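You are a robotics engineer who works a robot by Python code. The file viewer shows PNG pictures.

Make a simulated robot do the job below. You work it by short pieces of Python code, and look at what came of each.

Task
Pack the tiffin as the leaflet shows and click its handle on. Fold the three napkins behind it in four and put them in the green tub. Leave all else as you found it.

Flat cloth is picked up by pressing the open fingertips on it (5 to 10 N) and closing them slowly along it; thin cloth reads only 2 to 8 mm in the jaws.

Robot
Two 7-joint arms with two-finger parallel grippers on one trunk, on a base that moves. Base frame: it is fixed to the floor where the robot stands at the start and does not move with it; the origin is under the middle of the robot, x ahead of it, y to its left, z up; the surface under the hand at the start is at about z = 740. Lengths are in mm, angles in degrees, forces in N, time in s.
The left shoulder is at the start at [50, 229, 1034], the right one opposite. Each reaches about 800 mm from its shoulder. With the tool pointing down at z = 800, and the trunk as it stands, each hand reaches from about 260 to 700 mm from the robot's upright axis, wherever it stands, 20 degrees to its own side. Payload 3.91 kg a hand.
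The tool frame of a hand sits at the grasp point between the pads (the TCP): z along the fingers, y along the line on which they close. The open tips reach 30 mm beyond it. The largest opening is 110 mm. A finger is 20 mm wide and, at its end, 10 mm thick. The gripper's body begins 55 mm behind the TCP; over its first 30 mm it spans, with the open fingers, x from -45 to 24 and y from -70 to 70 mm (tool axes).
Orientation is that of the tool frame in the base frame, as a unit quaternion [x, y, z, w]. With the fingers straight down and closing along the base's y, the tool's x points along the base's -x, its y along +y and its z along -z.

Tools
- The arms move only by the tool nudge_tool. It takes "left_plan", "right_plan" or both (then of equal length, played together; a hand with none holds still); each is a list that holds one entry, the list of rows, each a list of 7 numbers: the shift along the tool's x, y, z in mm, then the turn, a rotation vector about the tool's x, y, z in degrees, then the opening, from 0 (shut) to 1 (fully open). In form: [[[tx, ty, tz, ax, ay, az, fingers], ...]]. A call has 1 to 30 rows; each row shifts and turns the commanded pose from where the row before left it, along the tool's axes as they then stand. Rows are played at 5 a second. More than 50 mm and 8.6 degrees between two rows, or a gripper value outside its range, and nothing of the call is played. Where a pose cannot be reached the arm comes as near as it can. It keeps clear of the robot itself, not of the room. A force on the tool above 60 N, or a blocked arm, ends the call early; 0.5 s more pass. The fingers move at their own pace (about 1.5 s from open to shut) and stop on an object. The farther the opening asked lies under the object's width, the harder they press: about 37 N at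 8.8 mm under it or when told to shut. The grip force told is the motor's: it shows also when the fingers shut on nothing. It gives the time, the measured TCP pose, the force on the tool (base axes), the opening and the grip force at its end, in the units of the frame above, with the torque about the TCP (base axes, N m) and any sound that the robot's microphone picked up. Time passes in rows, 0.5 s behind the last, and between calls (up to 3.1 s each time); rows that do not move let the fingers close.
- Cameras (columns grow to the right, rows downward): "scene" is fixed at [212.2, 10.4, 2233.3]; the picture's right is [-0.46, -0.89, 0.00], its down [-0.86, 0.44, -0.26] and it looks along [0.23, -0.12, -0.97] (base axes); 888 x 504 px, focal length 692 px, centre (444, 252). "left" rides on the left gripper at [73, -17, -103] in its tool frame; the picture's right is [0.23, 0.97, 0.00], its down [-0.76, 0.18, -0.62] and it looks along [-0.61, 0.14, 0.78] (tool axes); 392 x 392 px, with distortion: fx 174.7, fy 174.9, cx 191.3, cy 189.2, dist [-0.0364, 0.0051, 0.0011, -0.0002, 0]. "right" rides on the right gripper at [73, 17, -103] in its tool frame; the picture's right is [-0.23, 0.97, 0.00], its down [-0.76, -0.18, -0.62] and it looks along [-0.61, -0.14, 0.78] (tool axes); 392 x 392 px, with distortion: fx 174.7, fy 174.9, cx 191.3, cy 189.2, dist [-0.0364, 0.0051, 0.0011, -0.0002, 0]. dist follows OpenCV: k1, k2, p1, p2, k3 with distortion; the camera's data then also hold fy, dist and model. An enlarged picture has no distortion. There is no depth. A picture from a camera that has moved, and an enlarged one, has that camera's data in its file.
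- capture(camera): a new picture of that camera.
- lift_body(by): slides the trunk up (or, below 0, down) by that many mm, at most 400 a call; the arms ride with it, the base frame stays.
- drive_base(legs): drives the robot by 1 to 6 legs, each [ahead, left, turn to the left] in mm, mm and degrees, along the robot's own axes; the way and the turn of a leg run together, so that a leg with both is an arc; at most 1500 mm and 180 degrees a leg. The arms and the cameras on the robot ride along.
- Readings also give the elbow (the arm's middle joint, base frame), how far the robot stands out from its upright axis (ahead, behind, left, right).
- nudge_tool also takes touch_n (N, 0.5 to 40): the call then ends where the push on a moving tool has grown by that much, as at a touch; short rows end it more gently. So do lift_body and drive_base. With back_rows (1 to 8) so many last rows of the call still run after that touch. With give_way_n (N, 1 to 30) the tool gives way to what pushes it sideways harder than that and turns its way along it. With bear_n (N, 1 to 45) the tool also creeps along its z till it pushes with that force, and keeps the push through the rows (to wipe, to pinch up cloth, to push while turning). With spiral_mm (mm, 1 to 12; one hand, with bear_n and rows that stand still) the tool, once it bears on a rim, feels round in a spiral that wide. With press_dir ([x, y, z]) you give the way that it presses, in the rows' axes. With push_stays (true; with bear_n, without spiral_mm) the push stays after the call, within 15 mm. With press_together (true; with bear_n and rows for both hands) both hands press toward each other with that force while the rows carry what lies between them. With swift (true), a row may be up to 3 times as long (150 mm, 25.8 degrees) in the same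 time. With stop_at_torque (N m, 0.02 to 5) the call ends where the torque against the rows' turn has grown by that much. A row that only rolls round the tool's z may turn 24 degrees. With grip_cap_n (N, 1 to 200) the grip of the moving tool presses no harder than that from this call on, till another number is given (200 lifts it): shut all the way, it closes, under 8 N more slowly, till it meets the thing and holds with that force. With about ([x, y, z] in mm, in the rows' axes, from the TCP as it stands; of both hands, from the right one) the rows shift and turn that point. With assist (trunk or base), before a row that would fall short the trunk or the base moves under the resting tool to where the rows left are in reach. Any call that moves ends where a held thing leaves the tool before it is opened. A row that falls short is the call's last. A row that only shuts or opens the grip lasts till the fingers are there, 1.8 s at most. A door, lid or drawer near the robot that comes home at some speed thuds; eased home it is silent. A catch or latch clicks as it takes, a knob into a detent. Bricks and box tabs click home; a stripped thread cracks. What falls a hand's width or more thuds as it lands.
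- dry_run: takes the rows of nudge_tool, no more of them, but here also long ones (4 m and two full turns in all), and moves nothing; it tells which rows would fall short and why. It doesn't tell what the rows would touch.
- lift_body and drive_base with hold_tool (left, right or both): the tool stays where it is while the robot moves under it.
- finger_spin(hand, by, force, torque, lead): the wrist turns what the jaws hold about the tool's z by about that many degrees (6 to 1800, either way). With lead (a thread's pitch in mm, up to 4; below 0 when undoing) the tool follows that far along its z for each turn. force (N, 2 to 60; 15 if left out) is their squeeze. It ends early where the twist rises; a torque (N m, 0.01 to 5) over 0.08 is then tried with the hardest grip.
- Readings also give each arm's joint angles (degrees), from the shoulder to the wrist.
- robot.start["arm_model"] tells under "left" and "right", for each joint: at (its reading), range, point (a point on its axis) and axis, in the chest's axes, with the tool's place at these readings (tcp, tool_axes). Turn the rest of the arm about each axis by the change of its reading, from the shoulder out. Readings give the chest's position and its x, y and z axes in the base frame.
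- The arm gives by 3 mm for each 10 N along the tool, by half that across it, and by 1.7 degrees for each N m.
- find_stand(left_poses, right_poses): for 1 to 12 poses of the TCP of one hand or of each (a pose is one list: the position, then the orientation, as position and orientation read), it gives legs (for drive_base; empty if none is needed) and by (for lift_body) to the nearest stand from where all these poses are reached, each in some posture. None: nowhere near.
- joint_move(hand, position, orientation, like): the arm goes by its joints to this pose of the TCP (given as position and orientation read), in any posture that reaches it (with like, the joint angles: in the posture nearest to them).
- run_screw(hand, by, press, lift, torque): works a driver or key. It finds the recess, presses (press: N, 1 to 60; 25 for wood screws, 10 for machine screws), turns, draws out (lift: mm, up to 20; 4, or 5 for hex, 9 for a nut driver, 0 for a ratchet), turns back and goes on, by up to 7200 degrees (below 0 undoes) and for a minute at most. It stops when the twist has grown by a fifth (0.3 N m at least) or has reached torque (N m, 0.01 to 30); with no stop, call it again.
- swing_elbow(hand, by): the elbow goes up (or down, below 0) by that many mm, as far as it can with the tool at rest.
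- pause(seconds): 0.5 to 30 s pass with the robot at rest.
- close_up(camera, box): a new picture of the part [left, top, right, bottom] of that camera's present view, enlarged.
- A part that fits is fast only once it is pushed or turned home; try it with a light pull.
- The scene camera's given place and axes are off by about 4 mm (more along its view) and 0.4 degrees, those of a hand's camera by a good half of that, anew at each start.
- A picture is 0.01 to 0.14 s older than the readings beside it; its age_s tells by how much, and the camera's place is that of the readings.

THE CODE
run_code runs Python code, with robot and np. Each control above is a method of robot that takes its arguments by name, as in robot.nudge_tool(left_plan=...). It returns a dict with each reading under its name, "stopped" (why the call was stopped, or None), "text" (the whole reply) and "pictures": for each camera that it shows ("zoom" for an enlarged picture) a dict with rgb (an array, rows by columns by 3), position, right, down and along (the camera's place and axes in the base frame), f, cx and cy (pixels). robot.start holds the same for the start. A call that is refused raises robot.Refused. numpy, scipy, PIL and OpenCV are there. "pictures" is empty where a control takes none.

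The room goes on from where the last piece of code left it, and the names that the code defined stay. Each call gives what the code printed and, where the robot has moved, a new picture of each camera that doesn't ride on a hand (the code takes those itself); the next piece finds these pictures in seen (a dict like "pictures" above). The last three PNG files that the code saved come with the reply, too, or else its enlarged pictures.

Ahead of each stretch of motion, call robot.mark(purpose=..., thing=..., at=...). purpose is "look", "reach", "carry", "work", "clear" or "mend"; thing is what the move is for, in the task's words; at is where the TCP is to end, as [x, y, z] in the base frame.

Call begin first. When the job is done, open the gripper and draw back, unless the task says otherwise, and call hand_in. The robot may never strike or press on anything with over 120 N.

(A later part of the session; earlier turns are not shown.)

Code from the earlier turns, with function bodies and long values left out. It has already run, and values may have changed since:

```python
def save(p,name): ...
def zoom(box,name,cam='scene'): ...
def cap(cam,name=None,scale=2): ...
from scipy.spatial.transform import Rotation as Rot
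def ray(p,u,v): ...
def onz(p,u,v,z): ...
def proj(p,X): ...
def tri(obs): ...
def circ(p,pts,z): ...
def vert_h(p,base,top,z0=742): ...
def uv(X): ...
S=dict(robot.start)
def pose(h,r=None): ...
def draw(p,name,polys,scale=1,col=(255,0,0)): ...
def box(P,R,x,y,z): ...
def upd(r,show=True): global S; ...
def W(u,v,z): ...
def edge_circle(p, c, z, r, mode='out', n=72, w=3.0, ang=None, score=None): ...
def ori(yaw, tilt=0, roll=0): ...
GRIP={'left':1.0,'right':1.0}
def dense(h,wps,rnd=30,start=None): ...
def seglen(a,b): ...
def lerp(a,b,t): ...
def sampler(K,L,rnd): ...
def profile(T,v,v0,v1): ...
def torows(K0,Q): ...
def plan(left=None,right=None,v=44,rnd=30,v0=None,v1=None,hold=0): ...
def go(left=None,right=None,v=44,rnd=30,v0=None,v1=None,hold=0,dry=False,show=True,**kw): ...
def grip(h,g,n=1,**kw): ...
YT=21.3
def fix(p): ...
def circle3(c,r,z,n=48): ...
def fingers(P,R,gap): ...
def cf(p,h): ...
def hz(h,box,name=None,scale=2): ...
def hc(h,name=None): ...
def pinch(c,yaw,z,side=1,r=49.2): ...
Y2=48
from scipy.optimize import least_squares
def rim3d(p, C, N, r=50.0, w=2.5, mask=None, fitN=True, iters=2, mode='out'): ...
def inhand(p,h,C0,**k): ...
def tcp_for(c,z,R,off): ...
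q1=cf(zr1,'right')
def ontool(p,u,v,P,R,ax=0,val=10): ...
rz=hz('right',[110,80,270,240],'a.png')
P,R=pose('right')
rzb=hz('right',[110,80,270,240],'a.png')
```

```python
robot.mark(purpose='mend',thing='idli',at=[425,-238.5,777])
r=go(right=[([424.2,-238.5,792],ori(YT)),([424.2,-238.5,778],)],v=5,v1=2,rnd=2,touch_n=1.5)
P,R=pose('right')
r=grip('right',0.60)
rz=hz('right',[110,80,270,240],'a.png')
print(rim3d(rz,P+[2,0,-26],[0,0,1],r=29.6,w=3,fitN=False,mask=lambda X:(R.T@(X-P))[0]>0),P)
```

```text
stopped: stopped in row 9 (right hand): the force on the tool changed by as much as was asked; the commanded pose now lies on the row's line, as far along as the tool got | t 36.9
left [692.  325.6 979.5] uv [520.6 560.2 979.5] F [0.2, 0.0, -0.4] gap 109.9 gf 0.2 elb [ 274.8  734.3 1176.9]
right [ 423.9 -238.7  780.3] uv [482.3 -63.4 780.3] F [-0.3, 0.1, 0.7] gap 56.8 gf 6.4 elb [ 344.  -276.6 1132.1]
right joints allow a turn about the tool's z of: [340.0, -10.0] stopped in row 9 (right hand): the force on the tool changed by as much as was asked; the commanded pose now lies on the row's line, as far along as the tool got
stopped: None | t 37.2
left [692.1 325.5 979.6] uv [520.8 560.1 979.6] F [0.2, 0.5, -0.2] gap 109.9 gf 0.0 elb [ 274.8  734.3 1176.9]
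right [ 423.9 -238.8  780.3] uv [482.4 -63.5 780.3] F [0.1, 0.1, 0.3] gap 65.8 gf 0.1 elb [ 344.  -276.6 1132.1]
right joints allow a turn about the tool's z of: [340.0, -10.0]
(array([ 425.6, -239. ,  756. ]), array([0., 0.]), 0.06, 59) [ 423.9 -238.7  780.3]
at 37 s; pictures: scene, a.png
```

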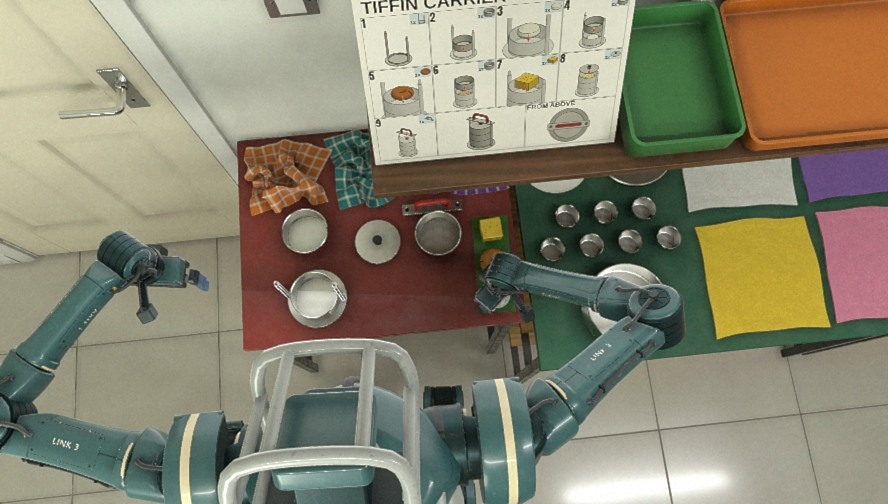

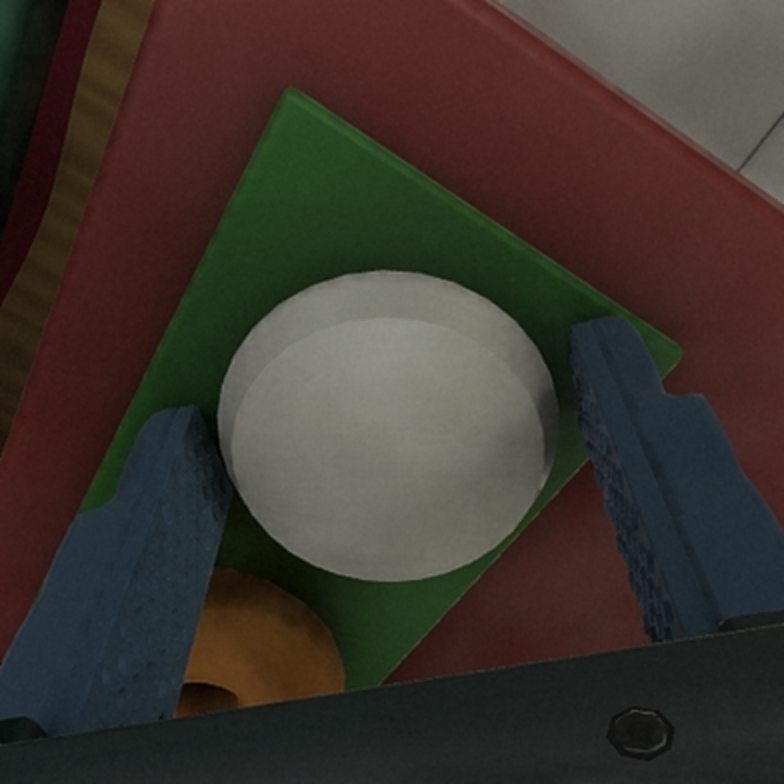

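```python
r=go(right=[([425,-238.6,777],ori(YT))],v=6,show=False)
r=grip('right',0.0,grip_cap_n=8)
FC=np.array([596.8,112.6])
robot.mark(purpose='carry',thing='idli',at=[597,112,781])
r=go(right=[([425,-238.6,850],ori(YT)),([540,-10,955],),(np.r_[FC,955],),(np.r_[FC,935],)],v=36,rnd=40)
rz=hz('right',[110,60,290,240],'a.png')
pr=hc('right','b.png')
```

```text
stopped: None | t 38.9
left [692.  325.7 979.5] uv [520.6 560.3 979.5] F [0.0, 0.3, -0.2] gap 109.9 gf 0.1 elb [ 274.8  734.3 1176.9]
right [ 425.2 -237.9  778.1] uv [483.2 -62.2 778.1] F [-0.8, -0.3, 2.5] gap 56.8 gf 8.6 elb [ 345.3 -275.1 1129.9]
right joints allow a turn about the tool's z of: [340.0, -10.0]
stopped: None | t 42.5
left [692.  325.5 979.5] uv [520.7 560.1 979.5] F [-0.3, 0.3, -0.1] gap 109.9 gf 0.0 elb [ 275.   734.6 1175.1]
right [596.9 111.5 934.8] uv [512.3 326.1 934.8] F [-0.2, -0.1, -0.7] gap 56.6 gf 7.9 elb [ 485.5   28.1 1166.1]
right joints allow a turn about the tool's z of: [310.0, -30.0]
at 43 s; pictures: scene, a.png, b.png
```

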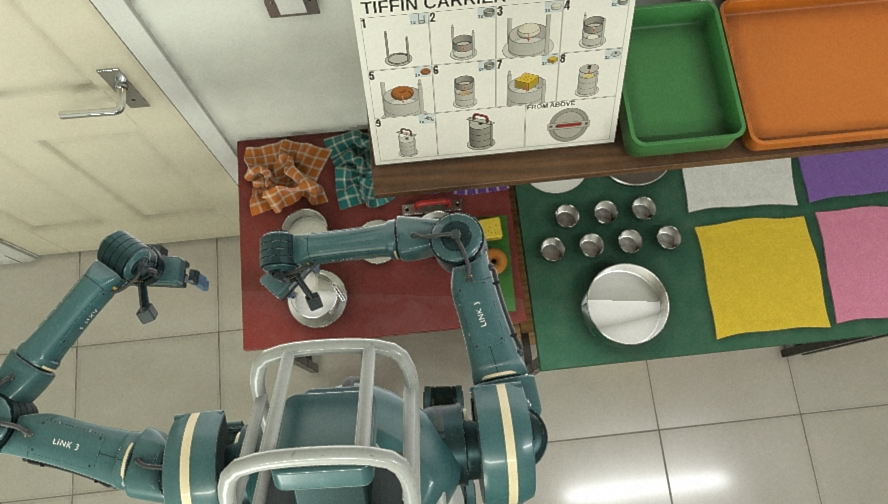

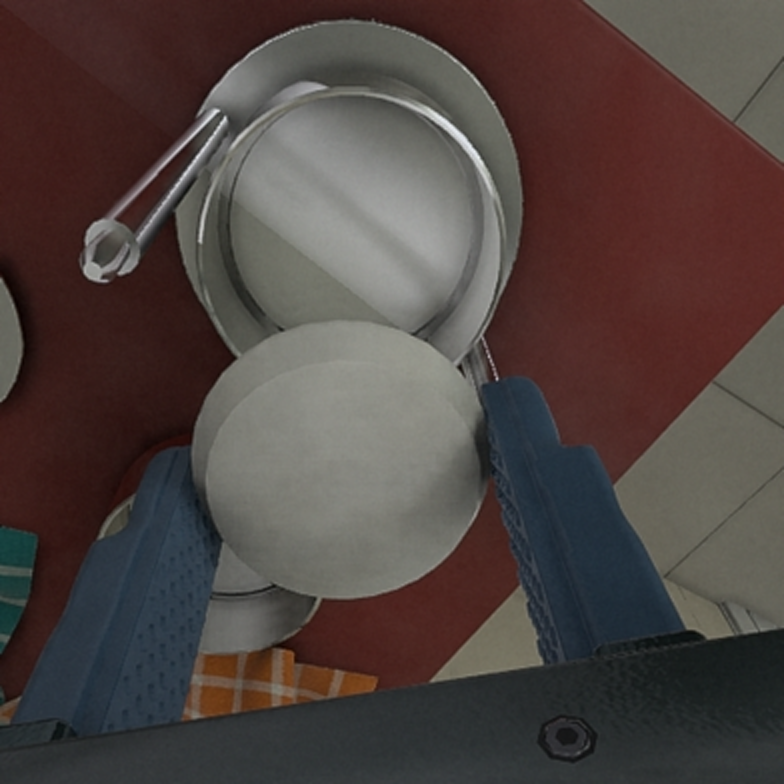

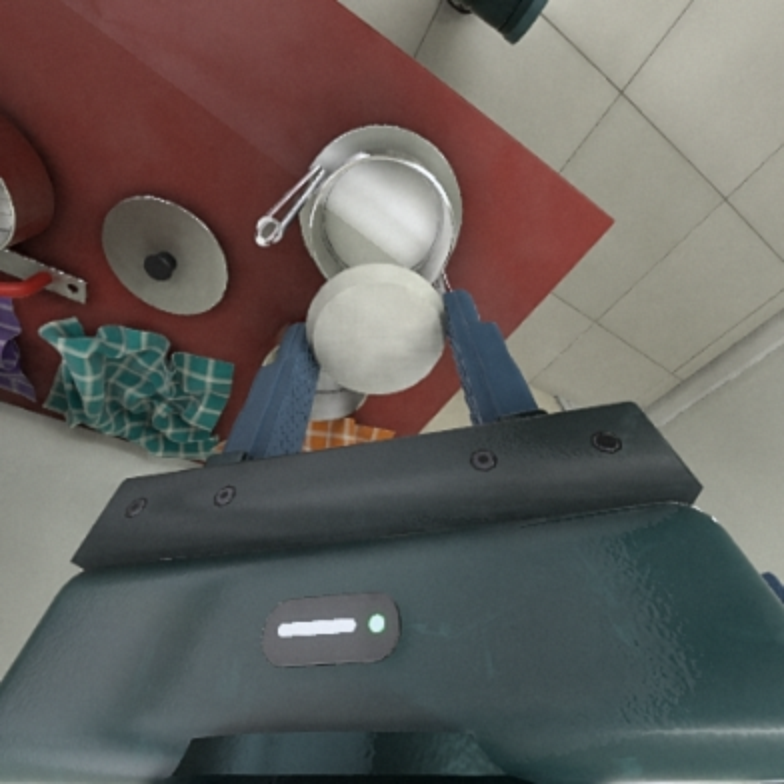

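```python
print(rim3d(rz,np.r_[FC,791],[0,0,1],w=3,fitN=False,mask=lambda X:X[0]<620))
print('tip',onz(rz,47,135.5,898))
r=go(right=[(np.r_[FC,850],ori(YT))],v=26)
pl=hc('left','b.png')
lz=hz('left',[0,20,140,160])
P,R=pose('right')
draw(lz,'a.png',[box(P,R,(-47,-24),(-17,17),-57),box(P,R,(-24,24),(-57,57),-57),box(P,R,(-47,-24),(-17,17),-100)],2)
```

```text
(array([594.7, 113.2, 786.1]), array([0., 0.]), 0.33, 78)
tip [569.1  62.1 898. ]
stopped: None | t 44.2
left [692.1 325.6 979.5] uv [520.7 560.2 979.5] F [-0.2, 0.2, -0.3] gap 109.9 gf 0.1 elb [ 275.   734.6 1175.1]
right [596.9 112.  850.2] uv [512.1 326.5 850.2] F [-0.2, 0.3, -0.7] gap 56.6 gf 7.9 elb [ 477.7   39.9 1121.9]
right joints allow a turn about the tool's z of: [330.0, -30.0]
at 44 s; pictures: scene, b.png, a.png
```

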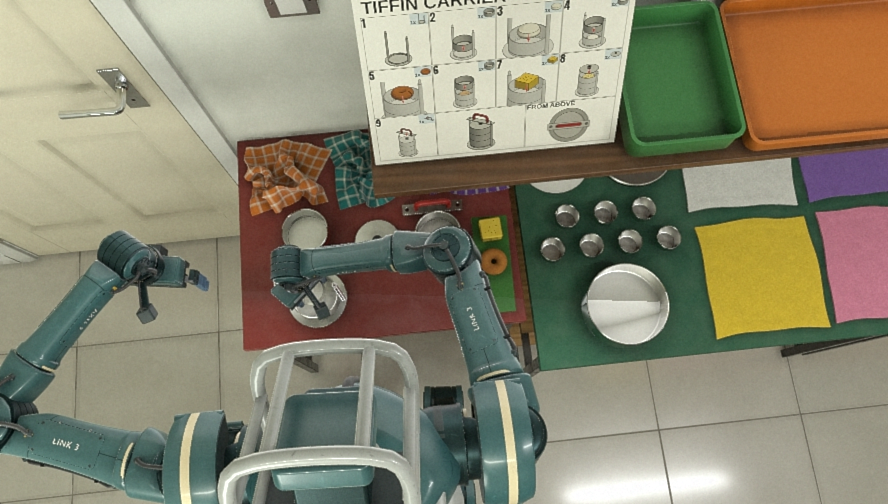

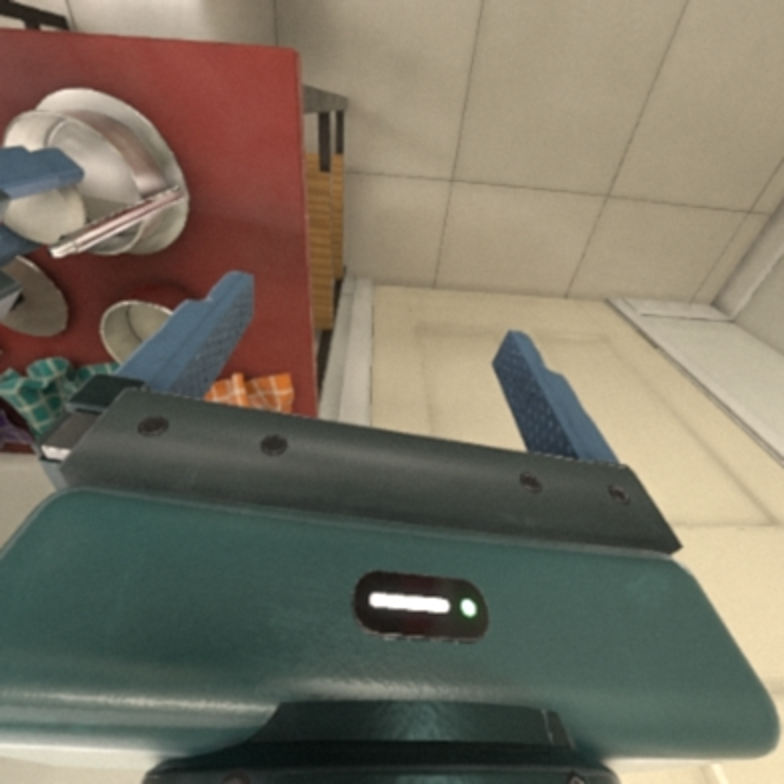

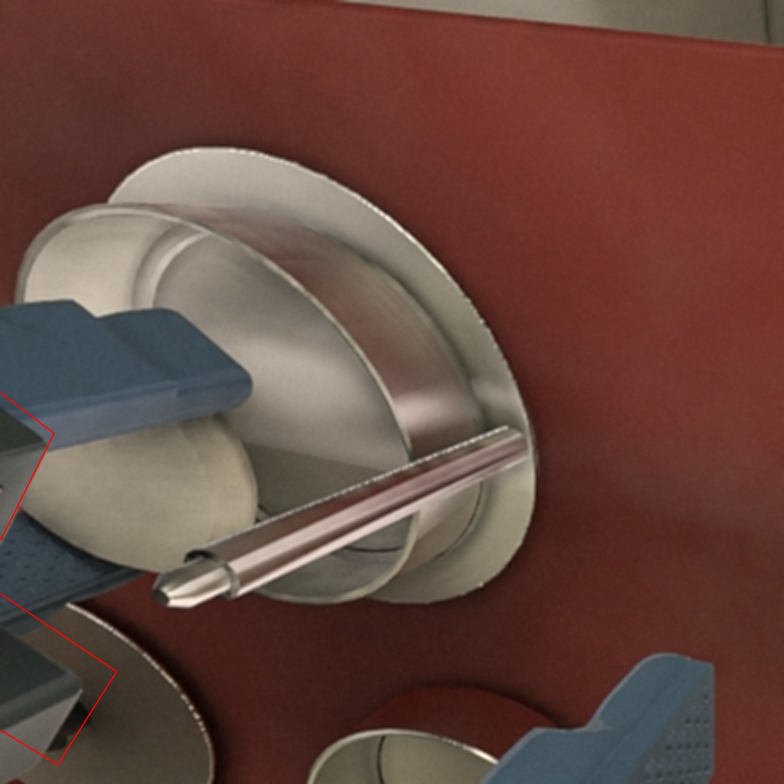

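```python
rz=hz('right',[110,60,290,240])
print(rim3d(rz,np.r_[FC,791],[0,0,1],w=3,fitN=False,mask=lambda X:X[0]<590))
r=go(right=[([597,112.6,805],ori(YT))],v=15,show=False)
r=go(right=[([597,112.6,776],ori(YT))],v=5,v1=3,touch_n=1.5)
rz=hz('right',[90,70,290,270],'a.png')
lz=hz('left',[0,20,140,160],'b.png')
```

```text
(array([596.7, 112.7, 788.8]), array([0., 0.]), 0.11, 52)
stopped: stopped in row 6 (right hand): the force on the tool changed by as much as was asked; the commanded pose now lies on the row's line, as far along as the tool got | t 47.3
left [692.  325.5 979.5] uv [520.7 560.1 979.5] F [-0.1, 0.3, -0.3] gap 109.9 gf 0.0 elb [ 275.   734.6 1175.1]
right [596.9 112.9 786. ] uv [511.7 327.4 786. ] F [-0.4, 0.0, -0.5] gap 56.6 gf 7.7 elb [ 464.9   52.1 1086.8]
right joints allow a turn about the tool's z of: [340.0, -30.0] stopped in row 6 (right hand): the force on the tool changed by as much as was asked; the commanded pose now lies on the row's line, as far along as the tool got
at 47 s; pictures: scene, a.png, b.png
```

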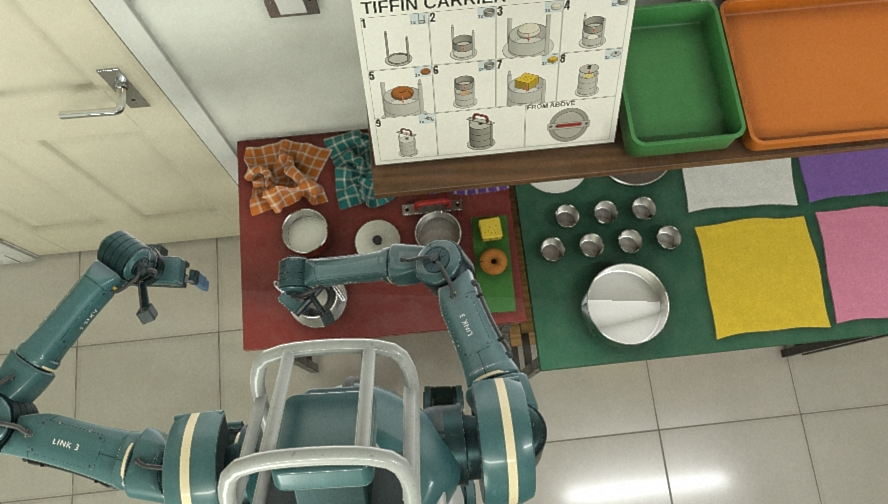

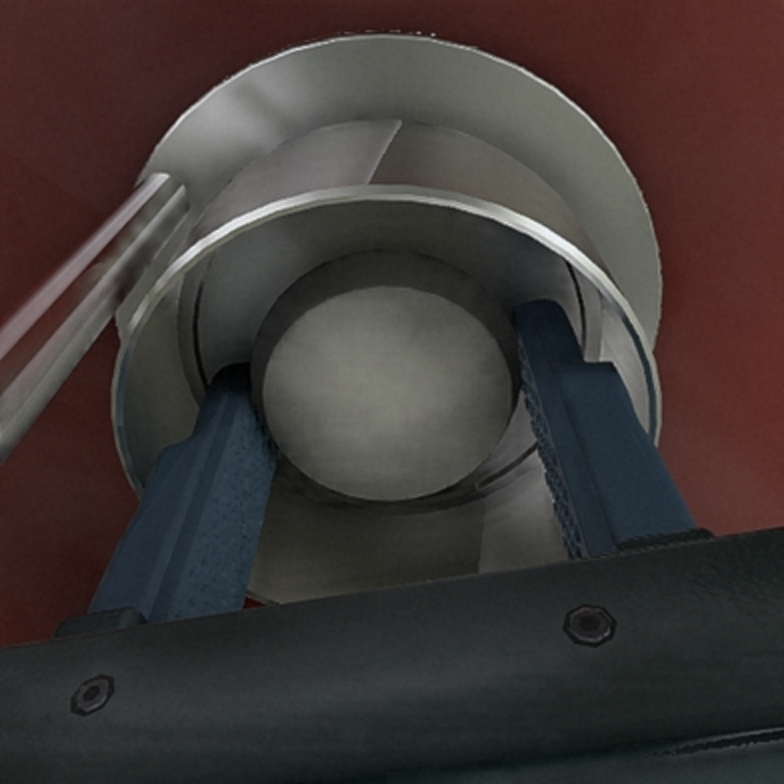

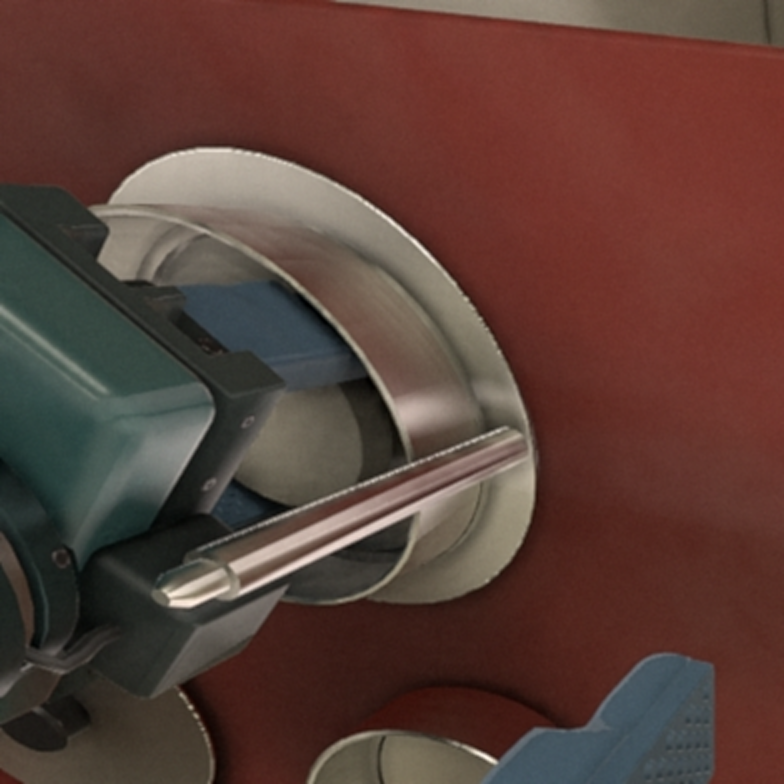

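```python
robot.mark(purpose='clear',thing='idli',at=[597,113,945])
r=grip('right',0.575)
T=pinch([596,-186],Y2,828)
robot.mark(purpose='reach',thing='second tin',at=[T[0],T[1],787])
r=go(right=[([597,112.8,830],ori(YT)),([597,112.8,950],),(W(505,200,950),ori(32),0.4),(W(525,80,835),ori(Y2),0.27),(T,)],rnd=25,v0=10,v=42)
rz=hz('right',[30,60,250,280],'a.png')
lz=hz('left',[0,20,140,160],'b.png')
print(rim3d(rz,[596,-186,786],[0,0,1],w=5,fitN=False,iters=3))
```

```text
stopped: None | t 47.9
left [692.1 325.6 979.6] uv [520.7 560.2 979.6] F [0.0, 0.5, -0.3] gap 109.9 gf 0.1 elb [ 275.   734.6 1175.1]
right [597.2 113.  786.2] uv [512.  327.6 786.2] F [-0.1, 0.8, 0.5] gap 62.1 gf 0.0 elb [ 465.2   52.1 1086.1]
right joints allow a turn about the tool's z of: [340.0, -30.0]
stopped: None | t 51.7
left [692.1 325.6 979.6] uv [520.7 560.2 979.6] F [0.2, 0.5, 0.0] gap 109.9 gf 0.1 elb [ 274.9  734.6 1176.8]
right [ 529.4 -130.1  832.7] uv [539.7  76.7 832.7] F [0.4, 0.3, -0.3] gap 28.8 gf 0.0 elb [ 463.4 -137.  1222. ]
right hand out of reach, approached as far as the arm can: row 14 (row 14: joint 7 at its end (1 is at the shoulder); short by 26.0 mm and 1.0 degrees) right joints allow a turn about the tool's z of: [340.0, 0.0] heard: thud
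(array([ 599.1, -184.4,  785.9]), array([0., 0.]), 0.11, 98)
at 52 s; pictures: scene, a.png, b.png
```

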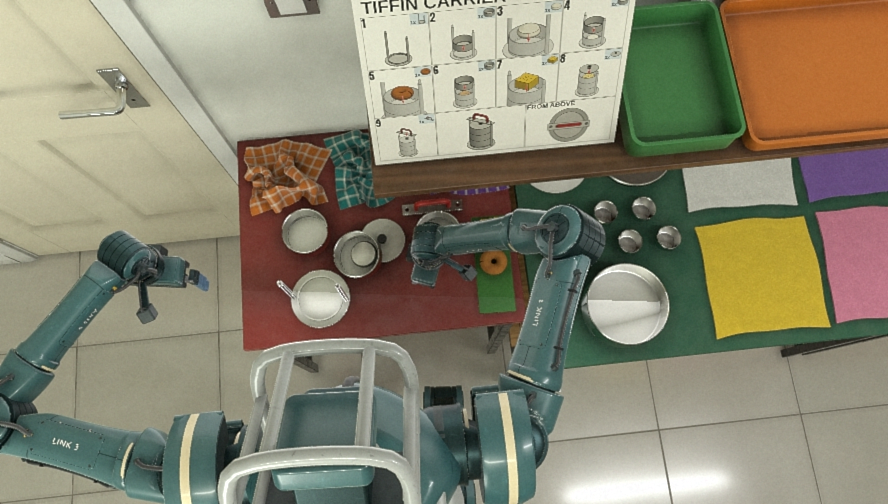

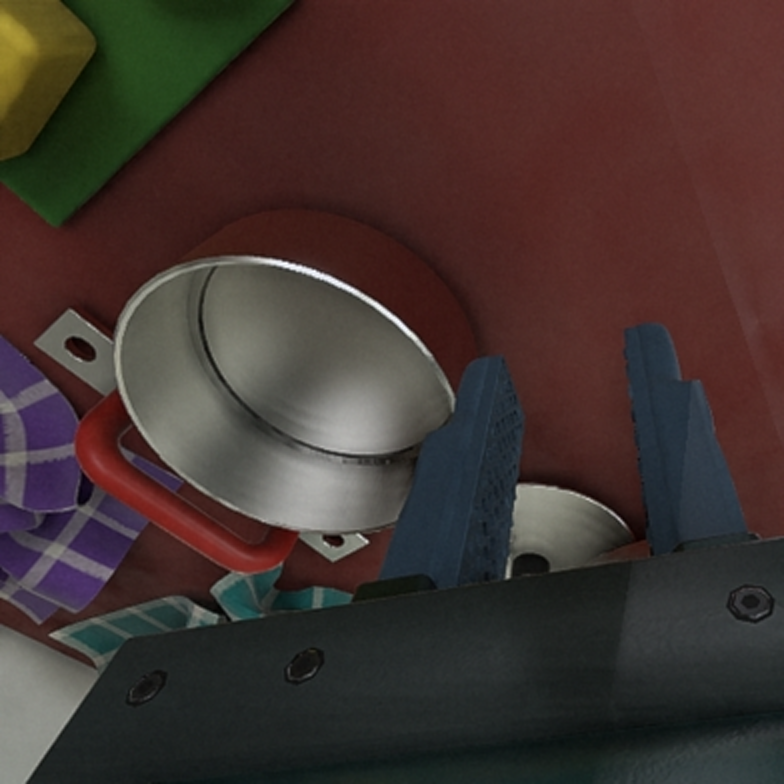

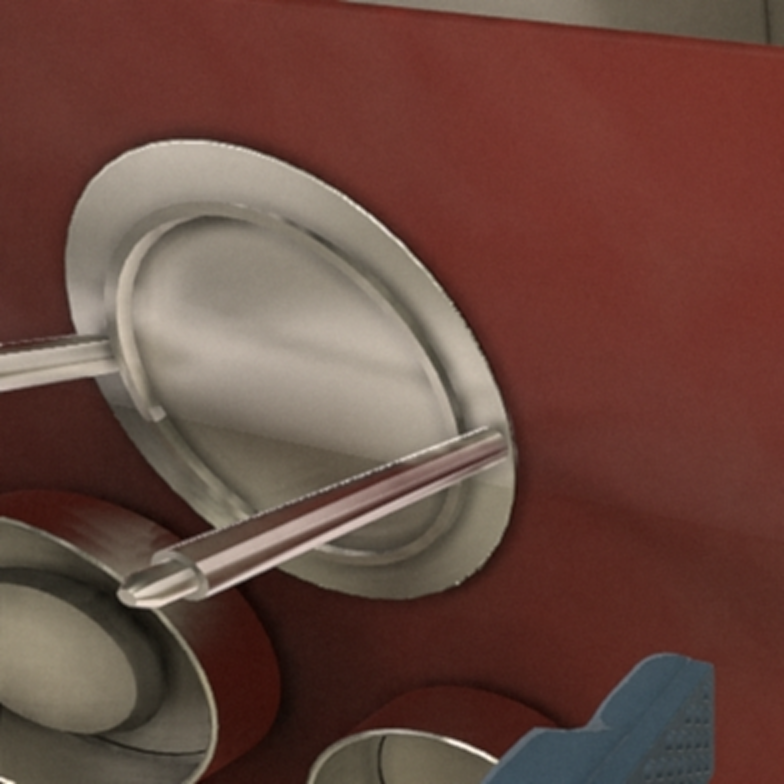

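```python
zz=fix(zoom([275,205,425,335],'a.png'))
lz2=hz('left',[0,90,110,200],'b.png')
pr=hc('right','c.png')
print(S['right_joint angles'])
```

```text
[100.2, 25.3, -135.1, 105.0, -92.2, 48.1, -172.3]
at 52 s; pictures: a.png, b.png, c.png
```

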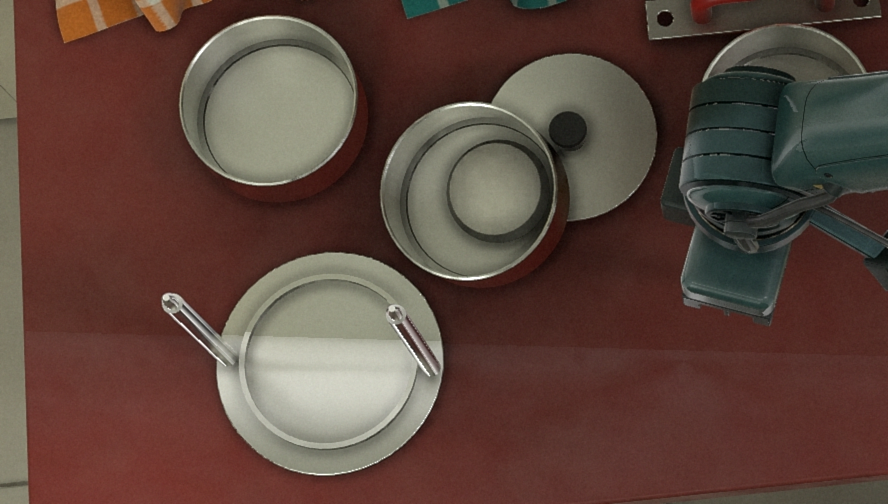

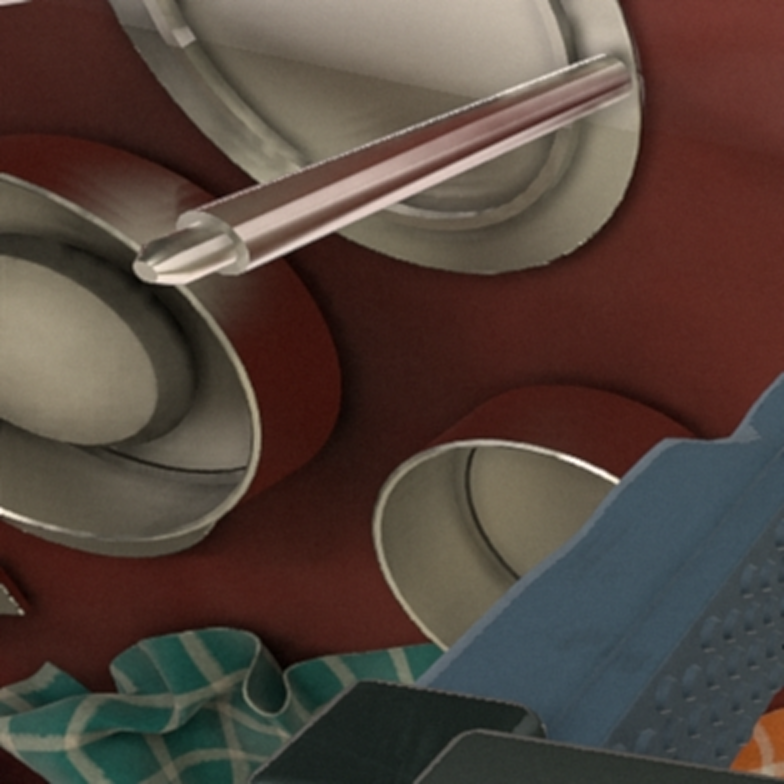

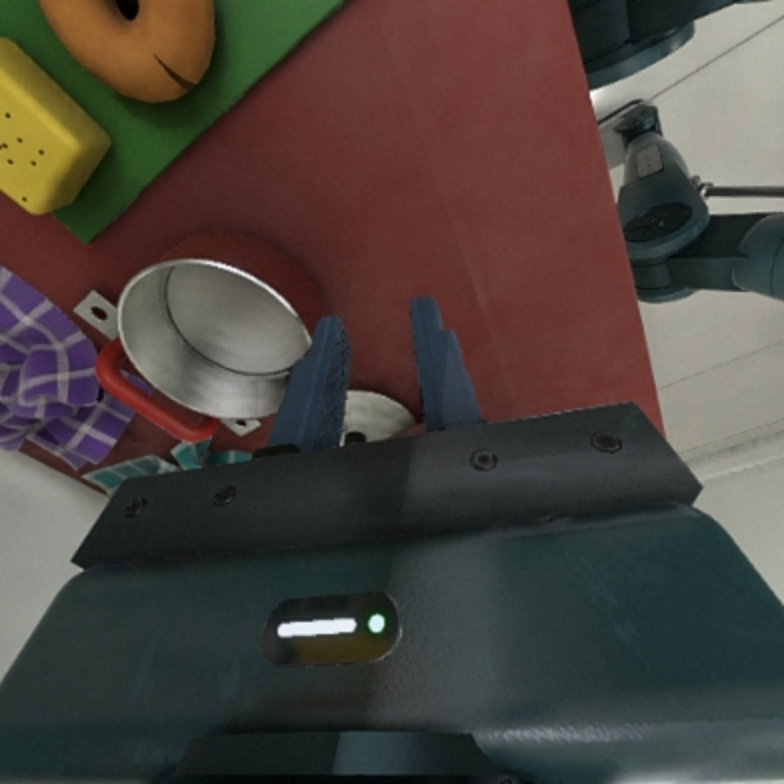

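```python
c0,_,_=circ(zz,[(381,195),(472,101),(556,185),(468,281)],788); print(c0)
print('tin s',edge_circle(zz,c0,788,50))
print('tin l',rim3d(lz2,np.r_[c0,788],[0,0,1],w=5,iters=3,mask=lambda X:True))
print('frame s',edge_circle(zz,circ(zz,[(217,365),(335,252),(444,360),(325,475)],744)[0],744,63.8))
print(vert_h(zz,(229,358),(167,298),744)); print(vert_h(zz,(432,369),(391,310),744))
print('lid',circ(zz,[(495,100),(575,54),(657,135),(572,222)],747), circ(zz,[(549,129),(568,111),(587,129),(568,147)],765))
print('idli',circ(zz,[(447,188),(495,139),(553,190),(500,243)],757))
draw(lz2,'b.png',[circle3(c0,50,788)],2)
```

```text
[632.1  -6.8]
tin s (array([632.3,  -6.7]), 50.35, 0.68, 66)
tin l (array([634.4,  -1.1, 805. ]), array([-0.7, 10.6]), 0.14, 62)
frame s (array([590.4, 105.9]), 63.92, 0.16, 65)
(array([618.6, 155.3, 744. ]), array([618.7, 154.9, 897.1]))
(array([560.3,  56.1, 744. ]), array([560.3,  56. , 898.5]))
lid (array([645.8, -72.8]), np.float64(50.1), array([-0.3,  0.4, -0.3,  0.3])) (array([645.6, -72.8]), np.float64(10.8), array([ 0.1, -0.1,  0.1, -0.1]))
idli (array([633. , -22.7]), np.float64(30.5), array([-0.3,  0.3, -0.3,  0.3]))
at 52 s; pictures: b.png
```

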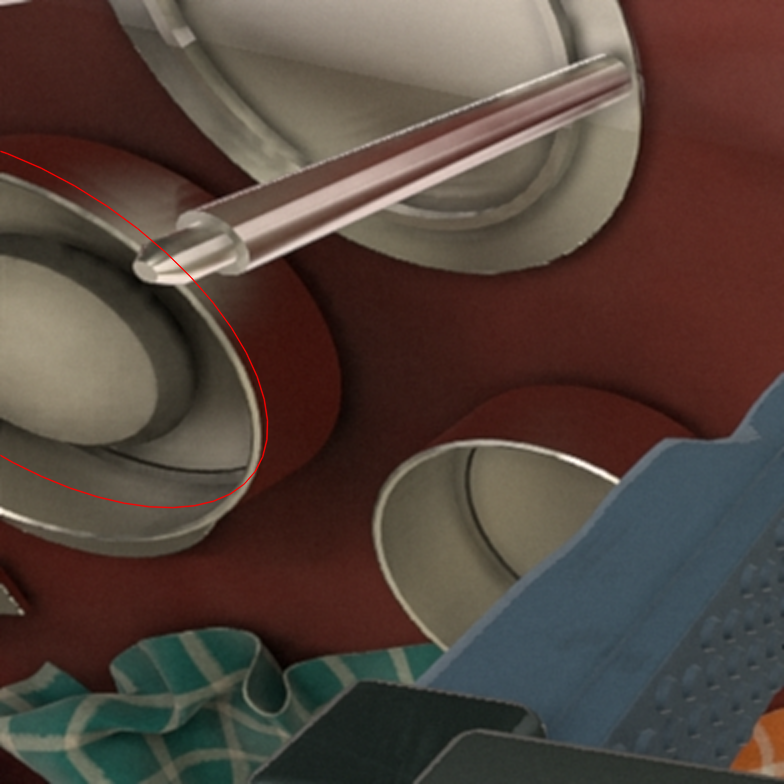

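```python
def fit3(obs,C0,r=50.):
    O=[];D=[]
    for p,pts in obs:
        for u,v in pts: o,dd=ray(p,u,v);O.append(o);D.append(dd)
    O=np.array(O);D=np.array(D)
    def res(x):
        n=np.array([x[3],x[4],1.]);n/=np.linalg.norm(n);t=((x[:3]-O)@n)/(D@n)
        return np.linalg.norm(O+D*t[:,None]-x[:3],axis=1)-r
    s=least_squares(res,np.r_[C0,0,0]);return s.x[:3],np.degrees(s.x[3:]),s.fun
lp=np.array([(0,172),(100,213),(200,298),(250,378),(262,440),(240,501),(180,533),(100,539),(0,513)])/2
zz2=fix(zoom([325,222,395,286],'a.png'))
print(fit3([(lz2,lp),(zz,[(381,195),(472,101),(556,185),(468,281)])],[632,-7,790]))
```

```text
(array([633.4,  -7. , 797.8]), array([-1.3, 10.3]), array([-2.1, -0.5, -0.3,  0.3,  1.1,  2.3,  1.9,  1.6,  0.1, -1.3, -3.5,  1.4,  4.5]))
at 52 s; pictures: a.png
```

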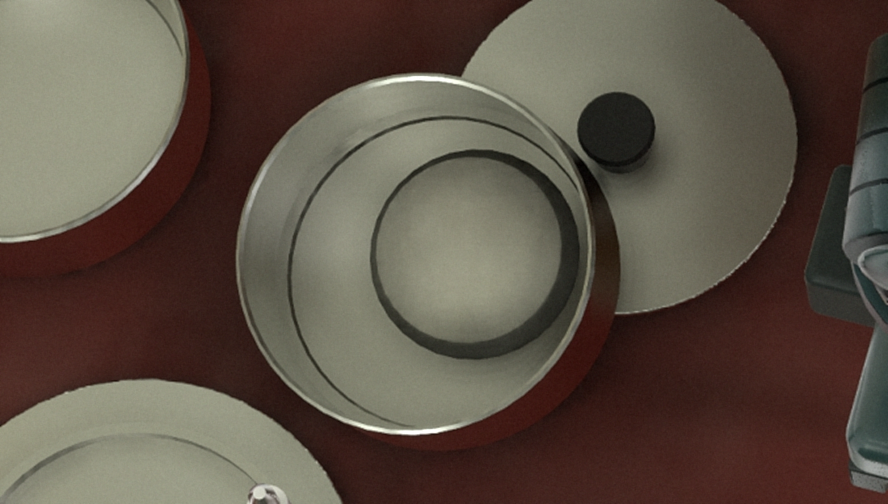

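```python
def check(pl_):
    n=len(list(pl_.values())[0][0]); k=int(np.ceil(n/30)); out={}
    for key,x in pl_.items():
        rows=x[0];o=[]
        for i in range(0,n,k):
            p=np.zeros(3);R=np.eye(3)
            for r_ in rows[i:i+k]:
                p=p+R@np.array(r_[:3]);R=R@Rot.from_rotvec(np.radians(r_[3:6])).as_matrix();g=r_[6]
            o.append([float(a) for a in [*p,*np.degrees(Rot.from_matrix(R).as_rotvec()),g]])
        out[key]=[o]
    return robot.dry_run(**out)['text']
def go(left=None,right=None,v=44,rnd=30,v0=None,v1=None,hold=0,dry=False,show=True,force=False,**kw):
    pl_=plan(left,right,v,rnd,v0,v1,hold); n=len(list(pl_.values())[0][0])
    t=check(pl_)
    if dry: print(n,'rows;',t); return
    if 'every row is in reach' not in t and not force: raise RuntimeError(t)
    for i in range(0,n,30):
        part={k:[x[0][i:i+30]] for k,x in pl_.items()}
        r=robot.nudge_tool(**part,**kw)
        if not r['stopped']:
            for k,x in part.items(): GRIP[k[:-5]]=x[0][-1][6]
        upd(r,show and i+30>=n or r['stopped'] is not None)
        if r['stopped']: break
    return r
def lean(R,N):
    N=np.array(N,float);N/=np.linalg.norm(N);ax=np.cross([0,0,1],N);s=np.linalg.norm(ax)
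    return R if s<1e-6 else Rot.from_rotvec(ax/s*np.arcsin(s)).as_matrix()@R
N=np.array([-0.06,0.145,1]);N/=np.linalg.norm(N)
Rt=lean(ori(-25),N); C=np.array([633.5,-6,793])
T=C+Rt@np.array([0,49,0]); print(T,uv(T))
A=T+N*55
wp=[(W(530,110,900),ori(25),0.27),(W(545,200,950),ori(-5)),(T+N*150,Rt),(A,)]
go(right=wp,dry=True)
```

```text
[654.4  38.  787.9] [593.  279.3 787.9]
14 rows; every row is in reach
at 52 s; pictures: scene
```

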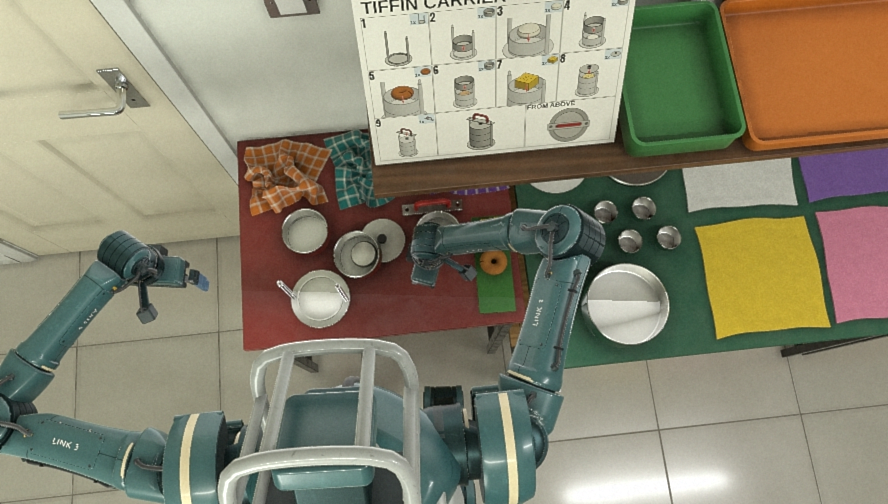

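```python
POSTS=[np.array([562,56.5]),np.array([620.5,155.5])]
def postclear(P,R):
    out=[]
    for q in POSTS:
        m={}
        for z in np.arange(790,899,4):
            t=R.T@(np.r_[q,z]-P)
            for nm,(lo,hi) in dict(body=((-24,-60,-125),(24,60,-52)),box=((-47,-17,-115),(-24,17,-55)),cam=((55,-2,-125),(92,38,-88)),fing=((-10,-35,-55),(10,35,30))).items():
                dd=np.linalg.norm(np.maximum(0,np.maximum(np.array(lo)-t,t-np.array(hi))))-5
                m[nm]=round(min(m.get(nm,1e9),dd))
        out.append(m)
    return out
print(postclear(T,Rt))
robot.mark(purpose='mend',thing='first tin',at=T.tolist())
r=go(right=wp,v=40)
rz=hz('right',[30,40,270,280],'a.png')
print(rim3d(rz,C,N,w=5,iters=4,mask=lambda X:(Rt.T@(X-T))[1]<-20))
print(S['right_joint angles'])
```

```text
[{'body': 49, 'box': 99, 'cam': 24, 'fing': 70}, {'body': 42, 'box': 106, 'cam': 37, 'fing': 77}]
stopped: None | t 55.2
left [692.2 325.7 979.2] uv [520.8 560.4 979.2] F [0.0, 0.1, 0.0] gap 109.9 gf 0.1 elb [ 274.7  734.4 1174. ]
right [651.   46.1 841.7] uv [586.8 285.6 841.7] F [0.0, 0.8, -0.3] gap 28.8 gf 0.1 elb [ 480.5   54.  1169.1]
right joints allow a turn about the tool's z of: [270.0, -70.0]
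(array([633.6,  -5.7, 792.6]), array([-2.7,  7. ]), 0.11, 68)
[88.9, -10.2, -120.8, 67.8, -87.0, 66.4, -97.6]
at 55 s; pictures: scene, a.png
```

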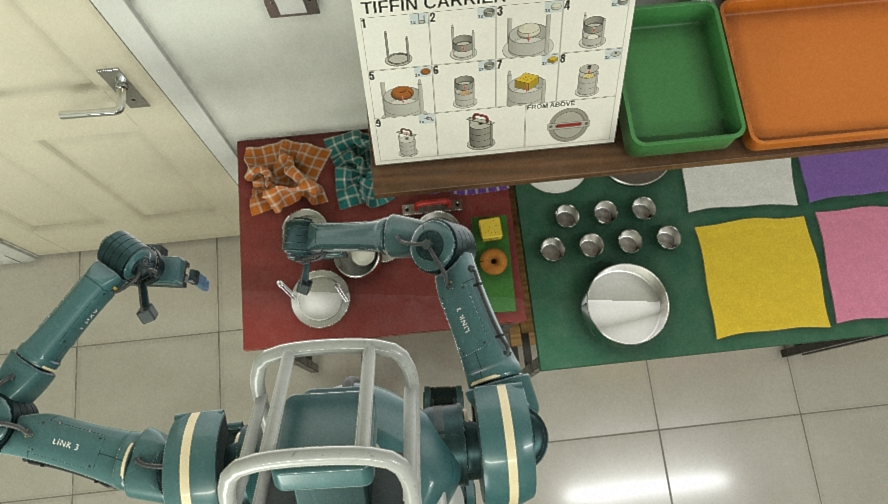

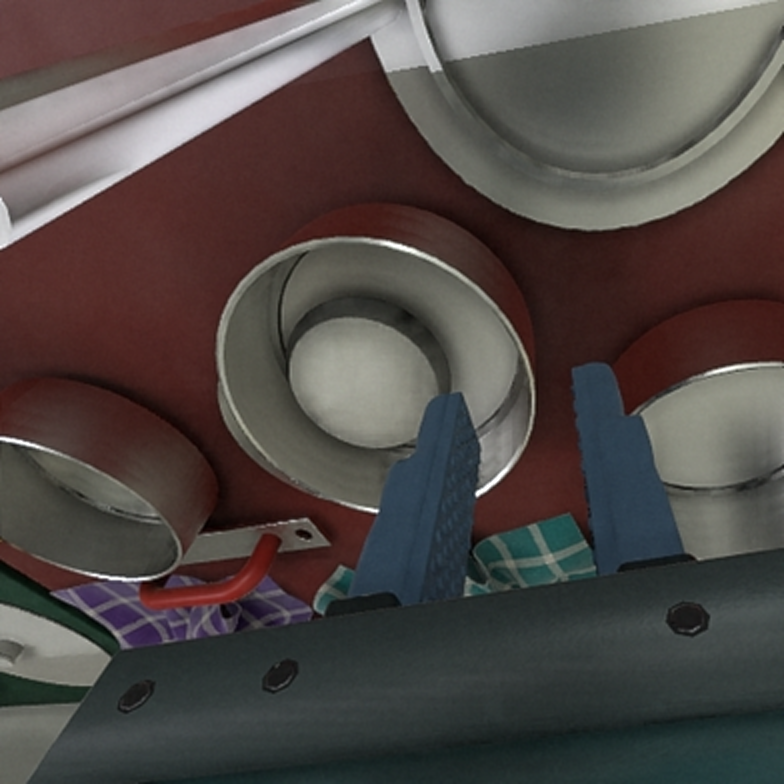

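```python
print('post shoulder',onz(rz,0,108,887))
N=np.array([-0.05,0.13,1]);N/=np.linalg.norm(N)
Rt=lean(ori(-25),N); C=np.array([633.6,-5.7,792.6]); T=C+Rt@np.array([0,48.6,-1])
print(postclear(T,Rt))
r=go(right=[(T+N*25,Rt,0.2),(T,)],v=14,v1=5,rnd=8,show=False)
r=grip('right',0.0,grip_cap_n=200)
rz=hz('right',[30,70,250,290],'a.png')
print('in hand',inhand(rz,'right',[0,-48.6,1]))
```

```text
post shoulder [569.8  59.7 887. ]
[{'body': 51, 'box': 100, 'cam': 23, 'fing': 71}, {'body': 44, 'box': 108, 'cam': 38, 'fing': 78}]
stopped: None | t 57.4
left [692.1 325.5 979.5] uv [520.8 560.1 979.5] F [0.3, -0.1, -0.2] gap 109.9 gf 0.1 elb [ 274.7  734.4 1174. ]
right [654.   37.7 789.6] uv [592.8 278.9 789.6] F [0.6, 0.7, 0.2] gap 3.0 gf 37.0 elb [ 474.2   55.9 1123. ]
right joints allow a turn about the tool's z of: [270.0, -70.0]
in hand (array([ -1.5, -48.5,   2. ]), array([634.9,  -6.8, 792.4]), array([-2.5,  7.2]), 0.07, 63)
at 57 s; pictures: scene, a.png
```

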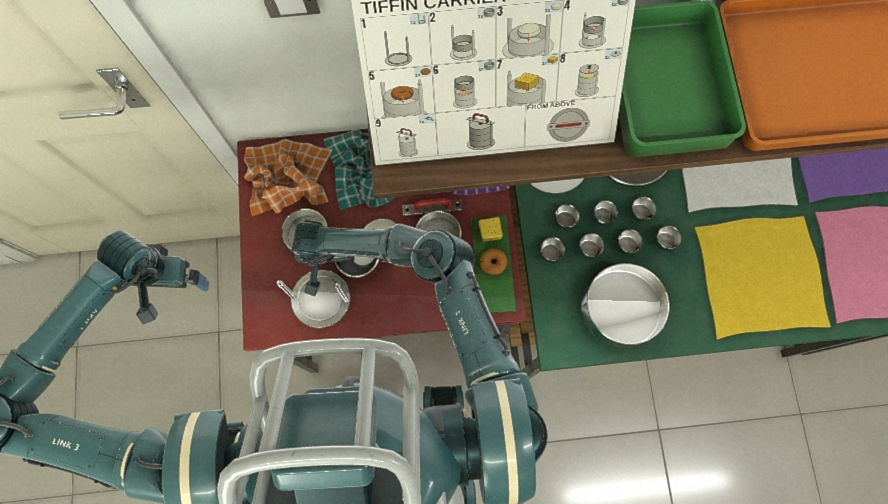

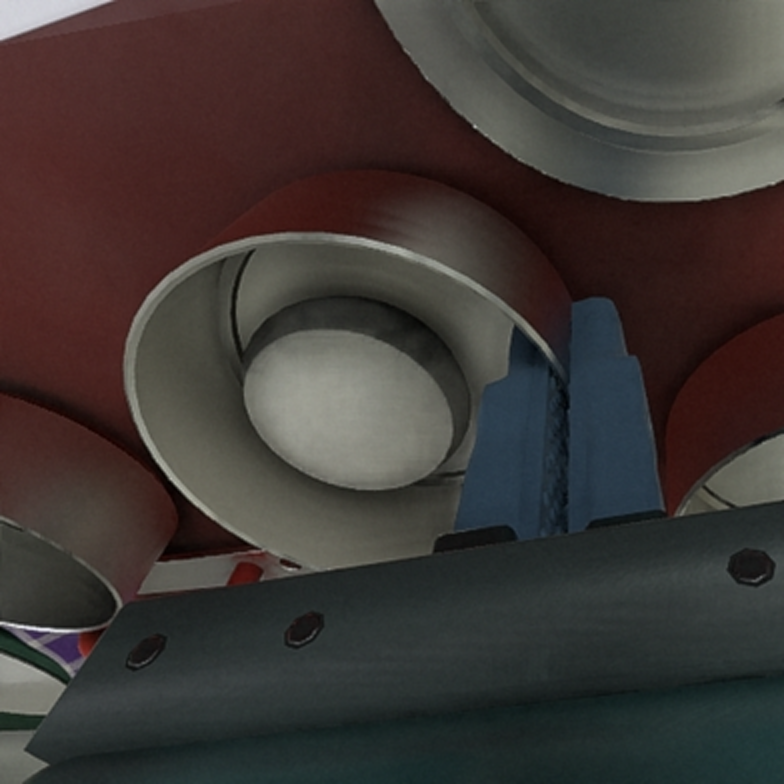

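```python
P,R=pose('right')
OFF=[-1.4,-48.5,0]
FC=np.array([592.5,106.3])
T=tcp_for(FC,957,ori(Y2),OFF)
r=go(right=[(P+[-2,2,60],Rt),([650,44,965],ori(-22)),(T+[0,0,10],ori(Y2)),(T,)],v=36,rnd=25,v0=10)
rz=hz('right',[30,70,250,290],'a.png')
print('in hand',inhand(rz,'right',[0,-48.6,1]),inhand(rz,'right',[0,-48.6,1],fitN=False))
rzz=hz('right',[95,65,215,150],'b.png')
for z in (743,745): print('plate',z,edge_circle(rzz,FC,z,63.8,w=5,ang=np.r_[100:330:3]))
```

```text
stopped: None | t 61.8
left [692.1 325.5 979.6] uv [520.8 560.1 979.6] F [0.1, -0.1, -0.3] gap 109.9 gf 0.0 elb [ 274.7  734.4 1174. ]
right [555.4 138.2 956. ] uv [463.8 335.4 956. ] F [-0.6, 0.6, -1.4] gap 3.0 gf 36.9 elb [ 481.7   42.8 1216. ]
right joints allow a turn about the tool's z of: [330.0, -20.0]
in hand (array([ -1.6, -48.4,   2.8]), array([592.5, 107.1, 953.3]), array([-0.1,  0.1]), 0.09, 64) (array([ -1.5, -48.3,   2.5]), array([592.4, 107.1, 953.5]), array([0., 0.]), 0.09, 64)
plate 743 (array([592.7, 106.7]), 64.17, 0.15, 56)
plate 745 (array([592. , 106.6]), 63.71, 0.14, 55)
at 62 s; pictures: scene, a.png, b.png
```

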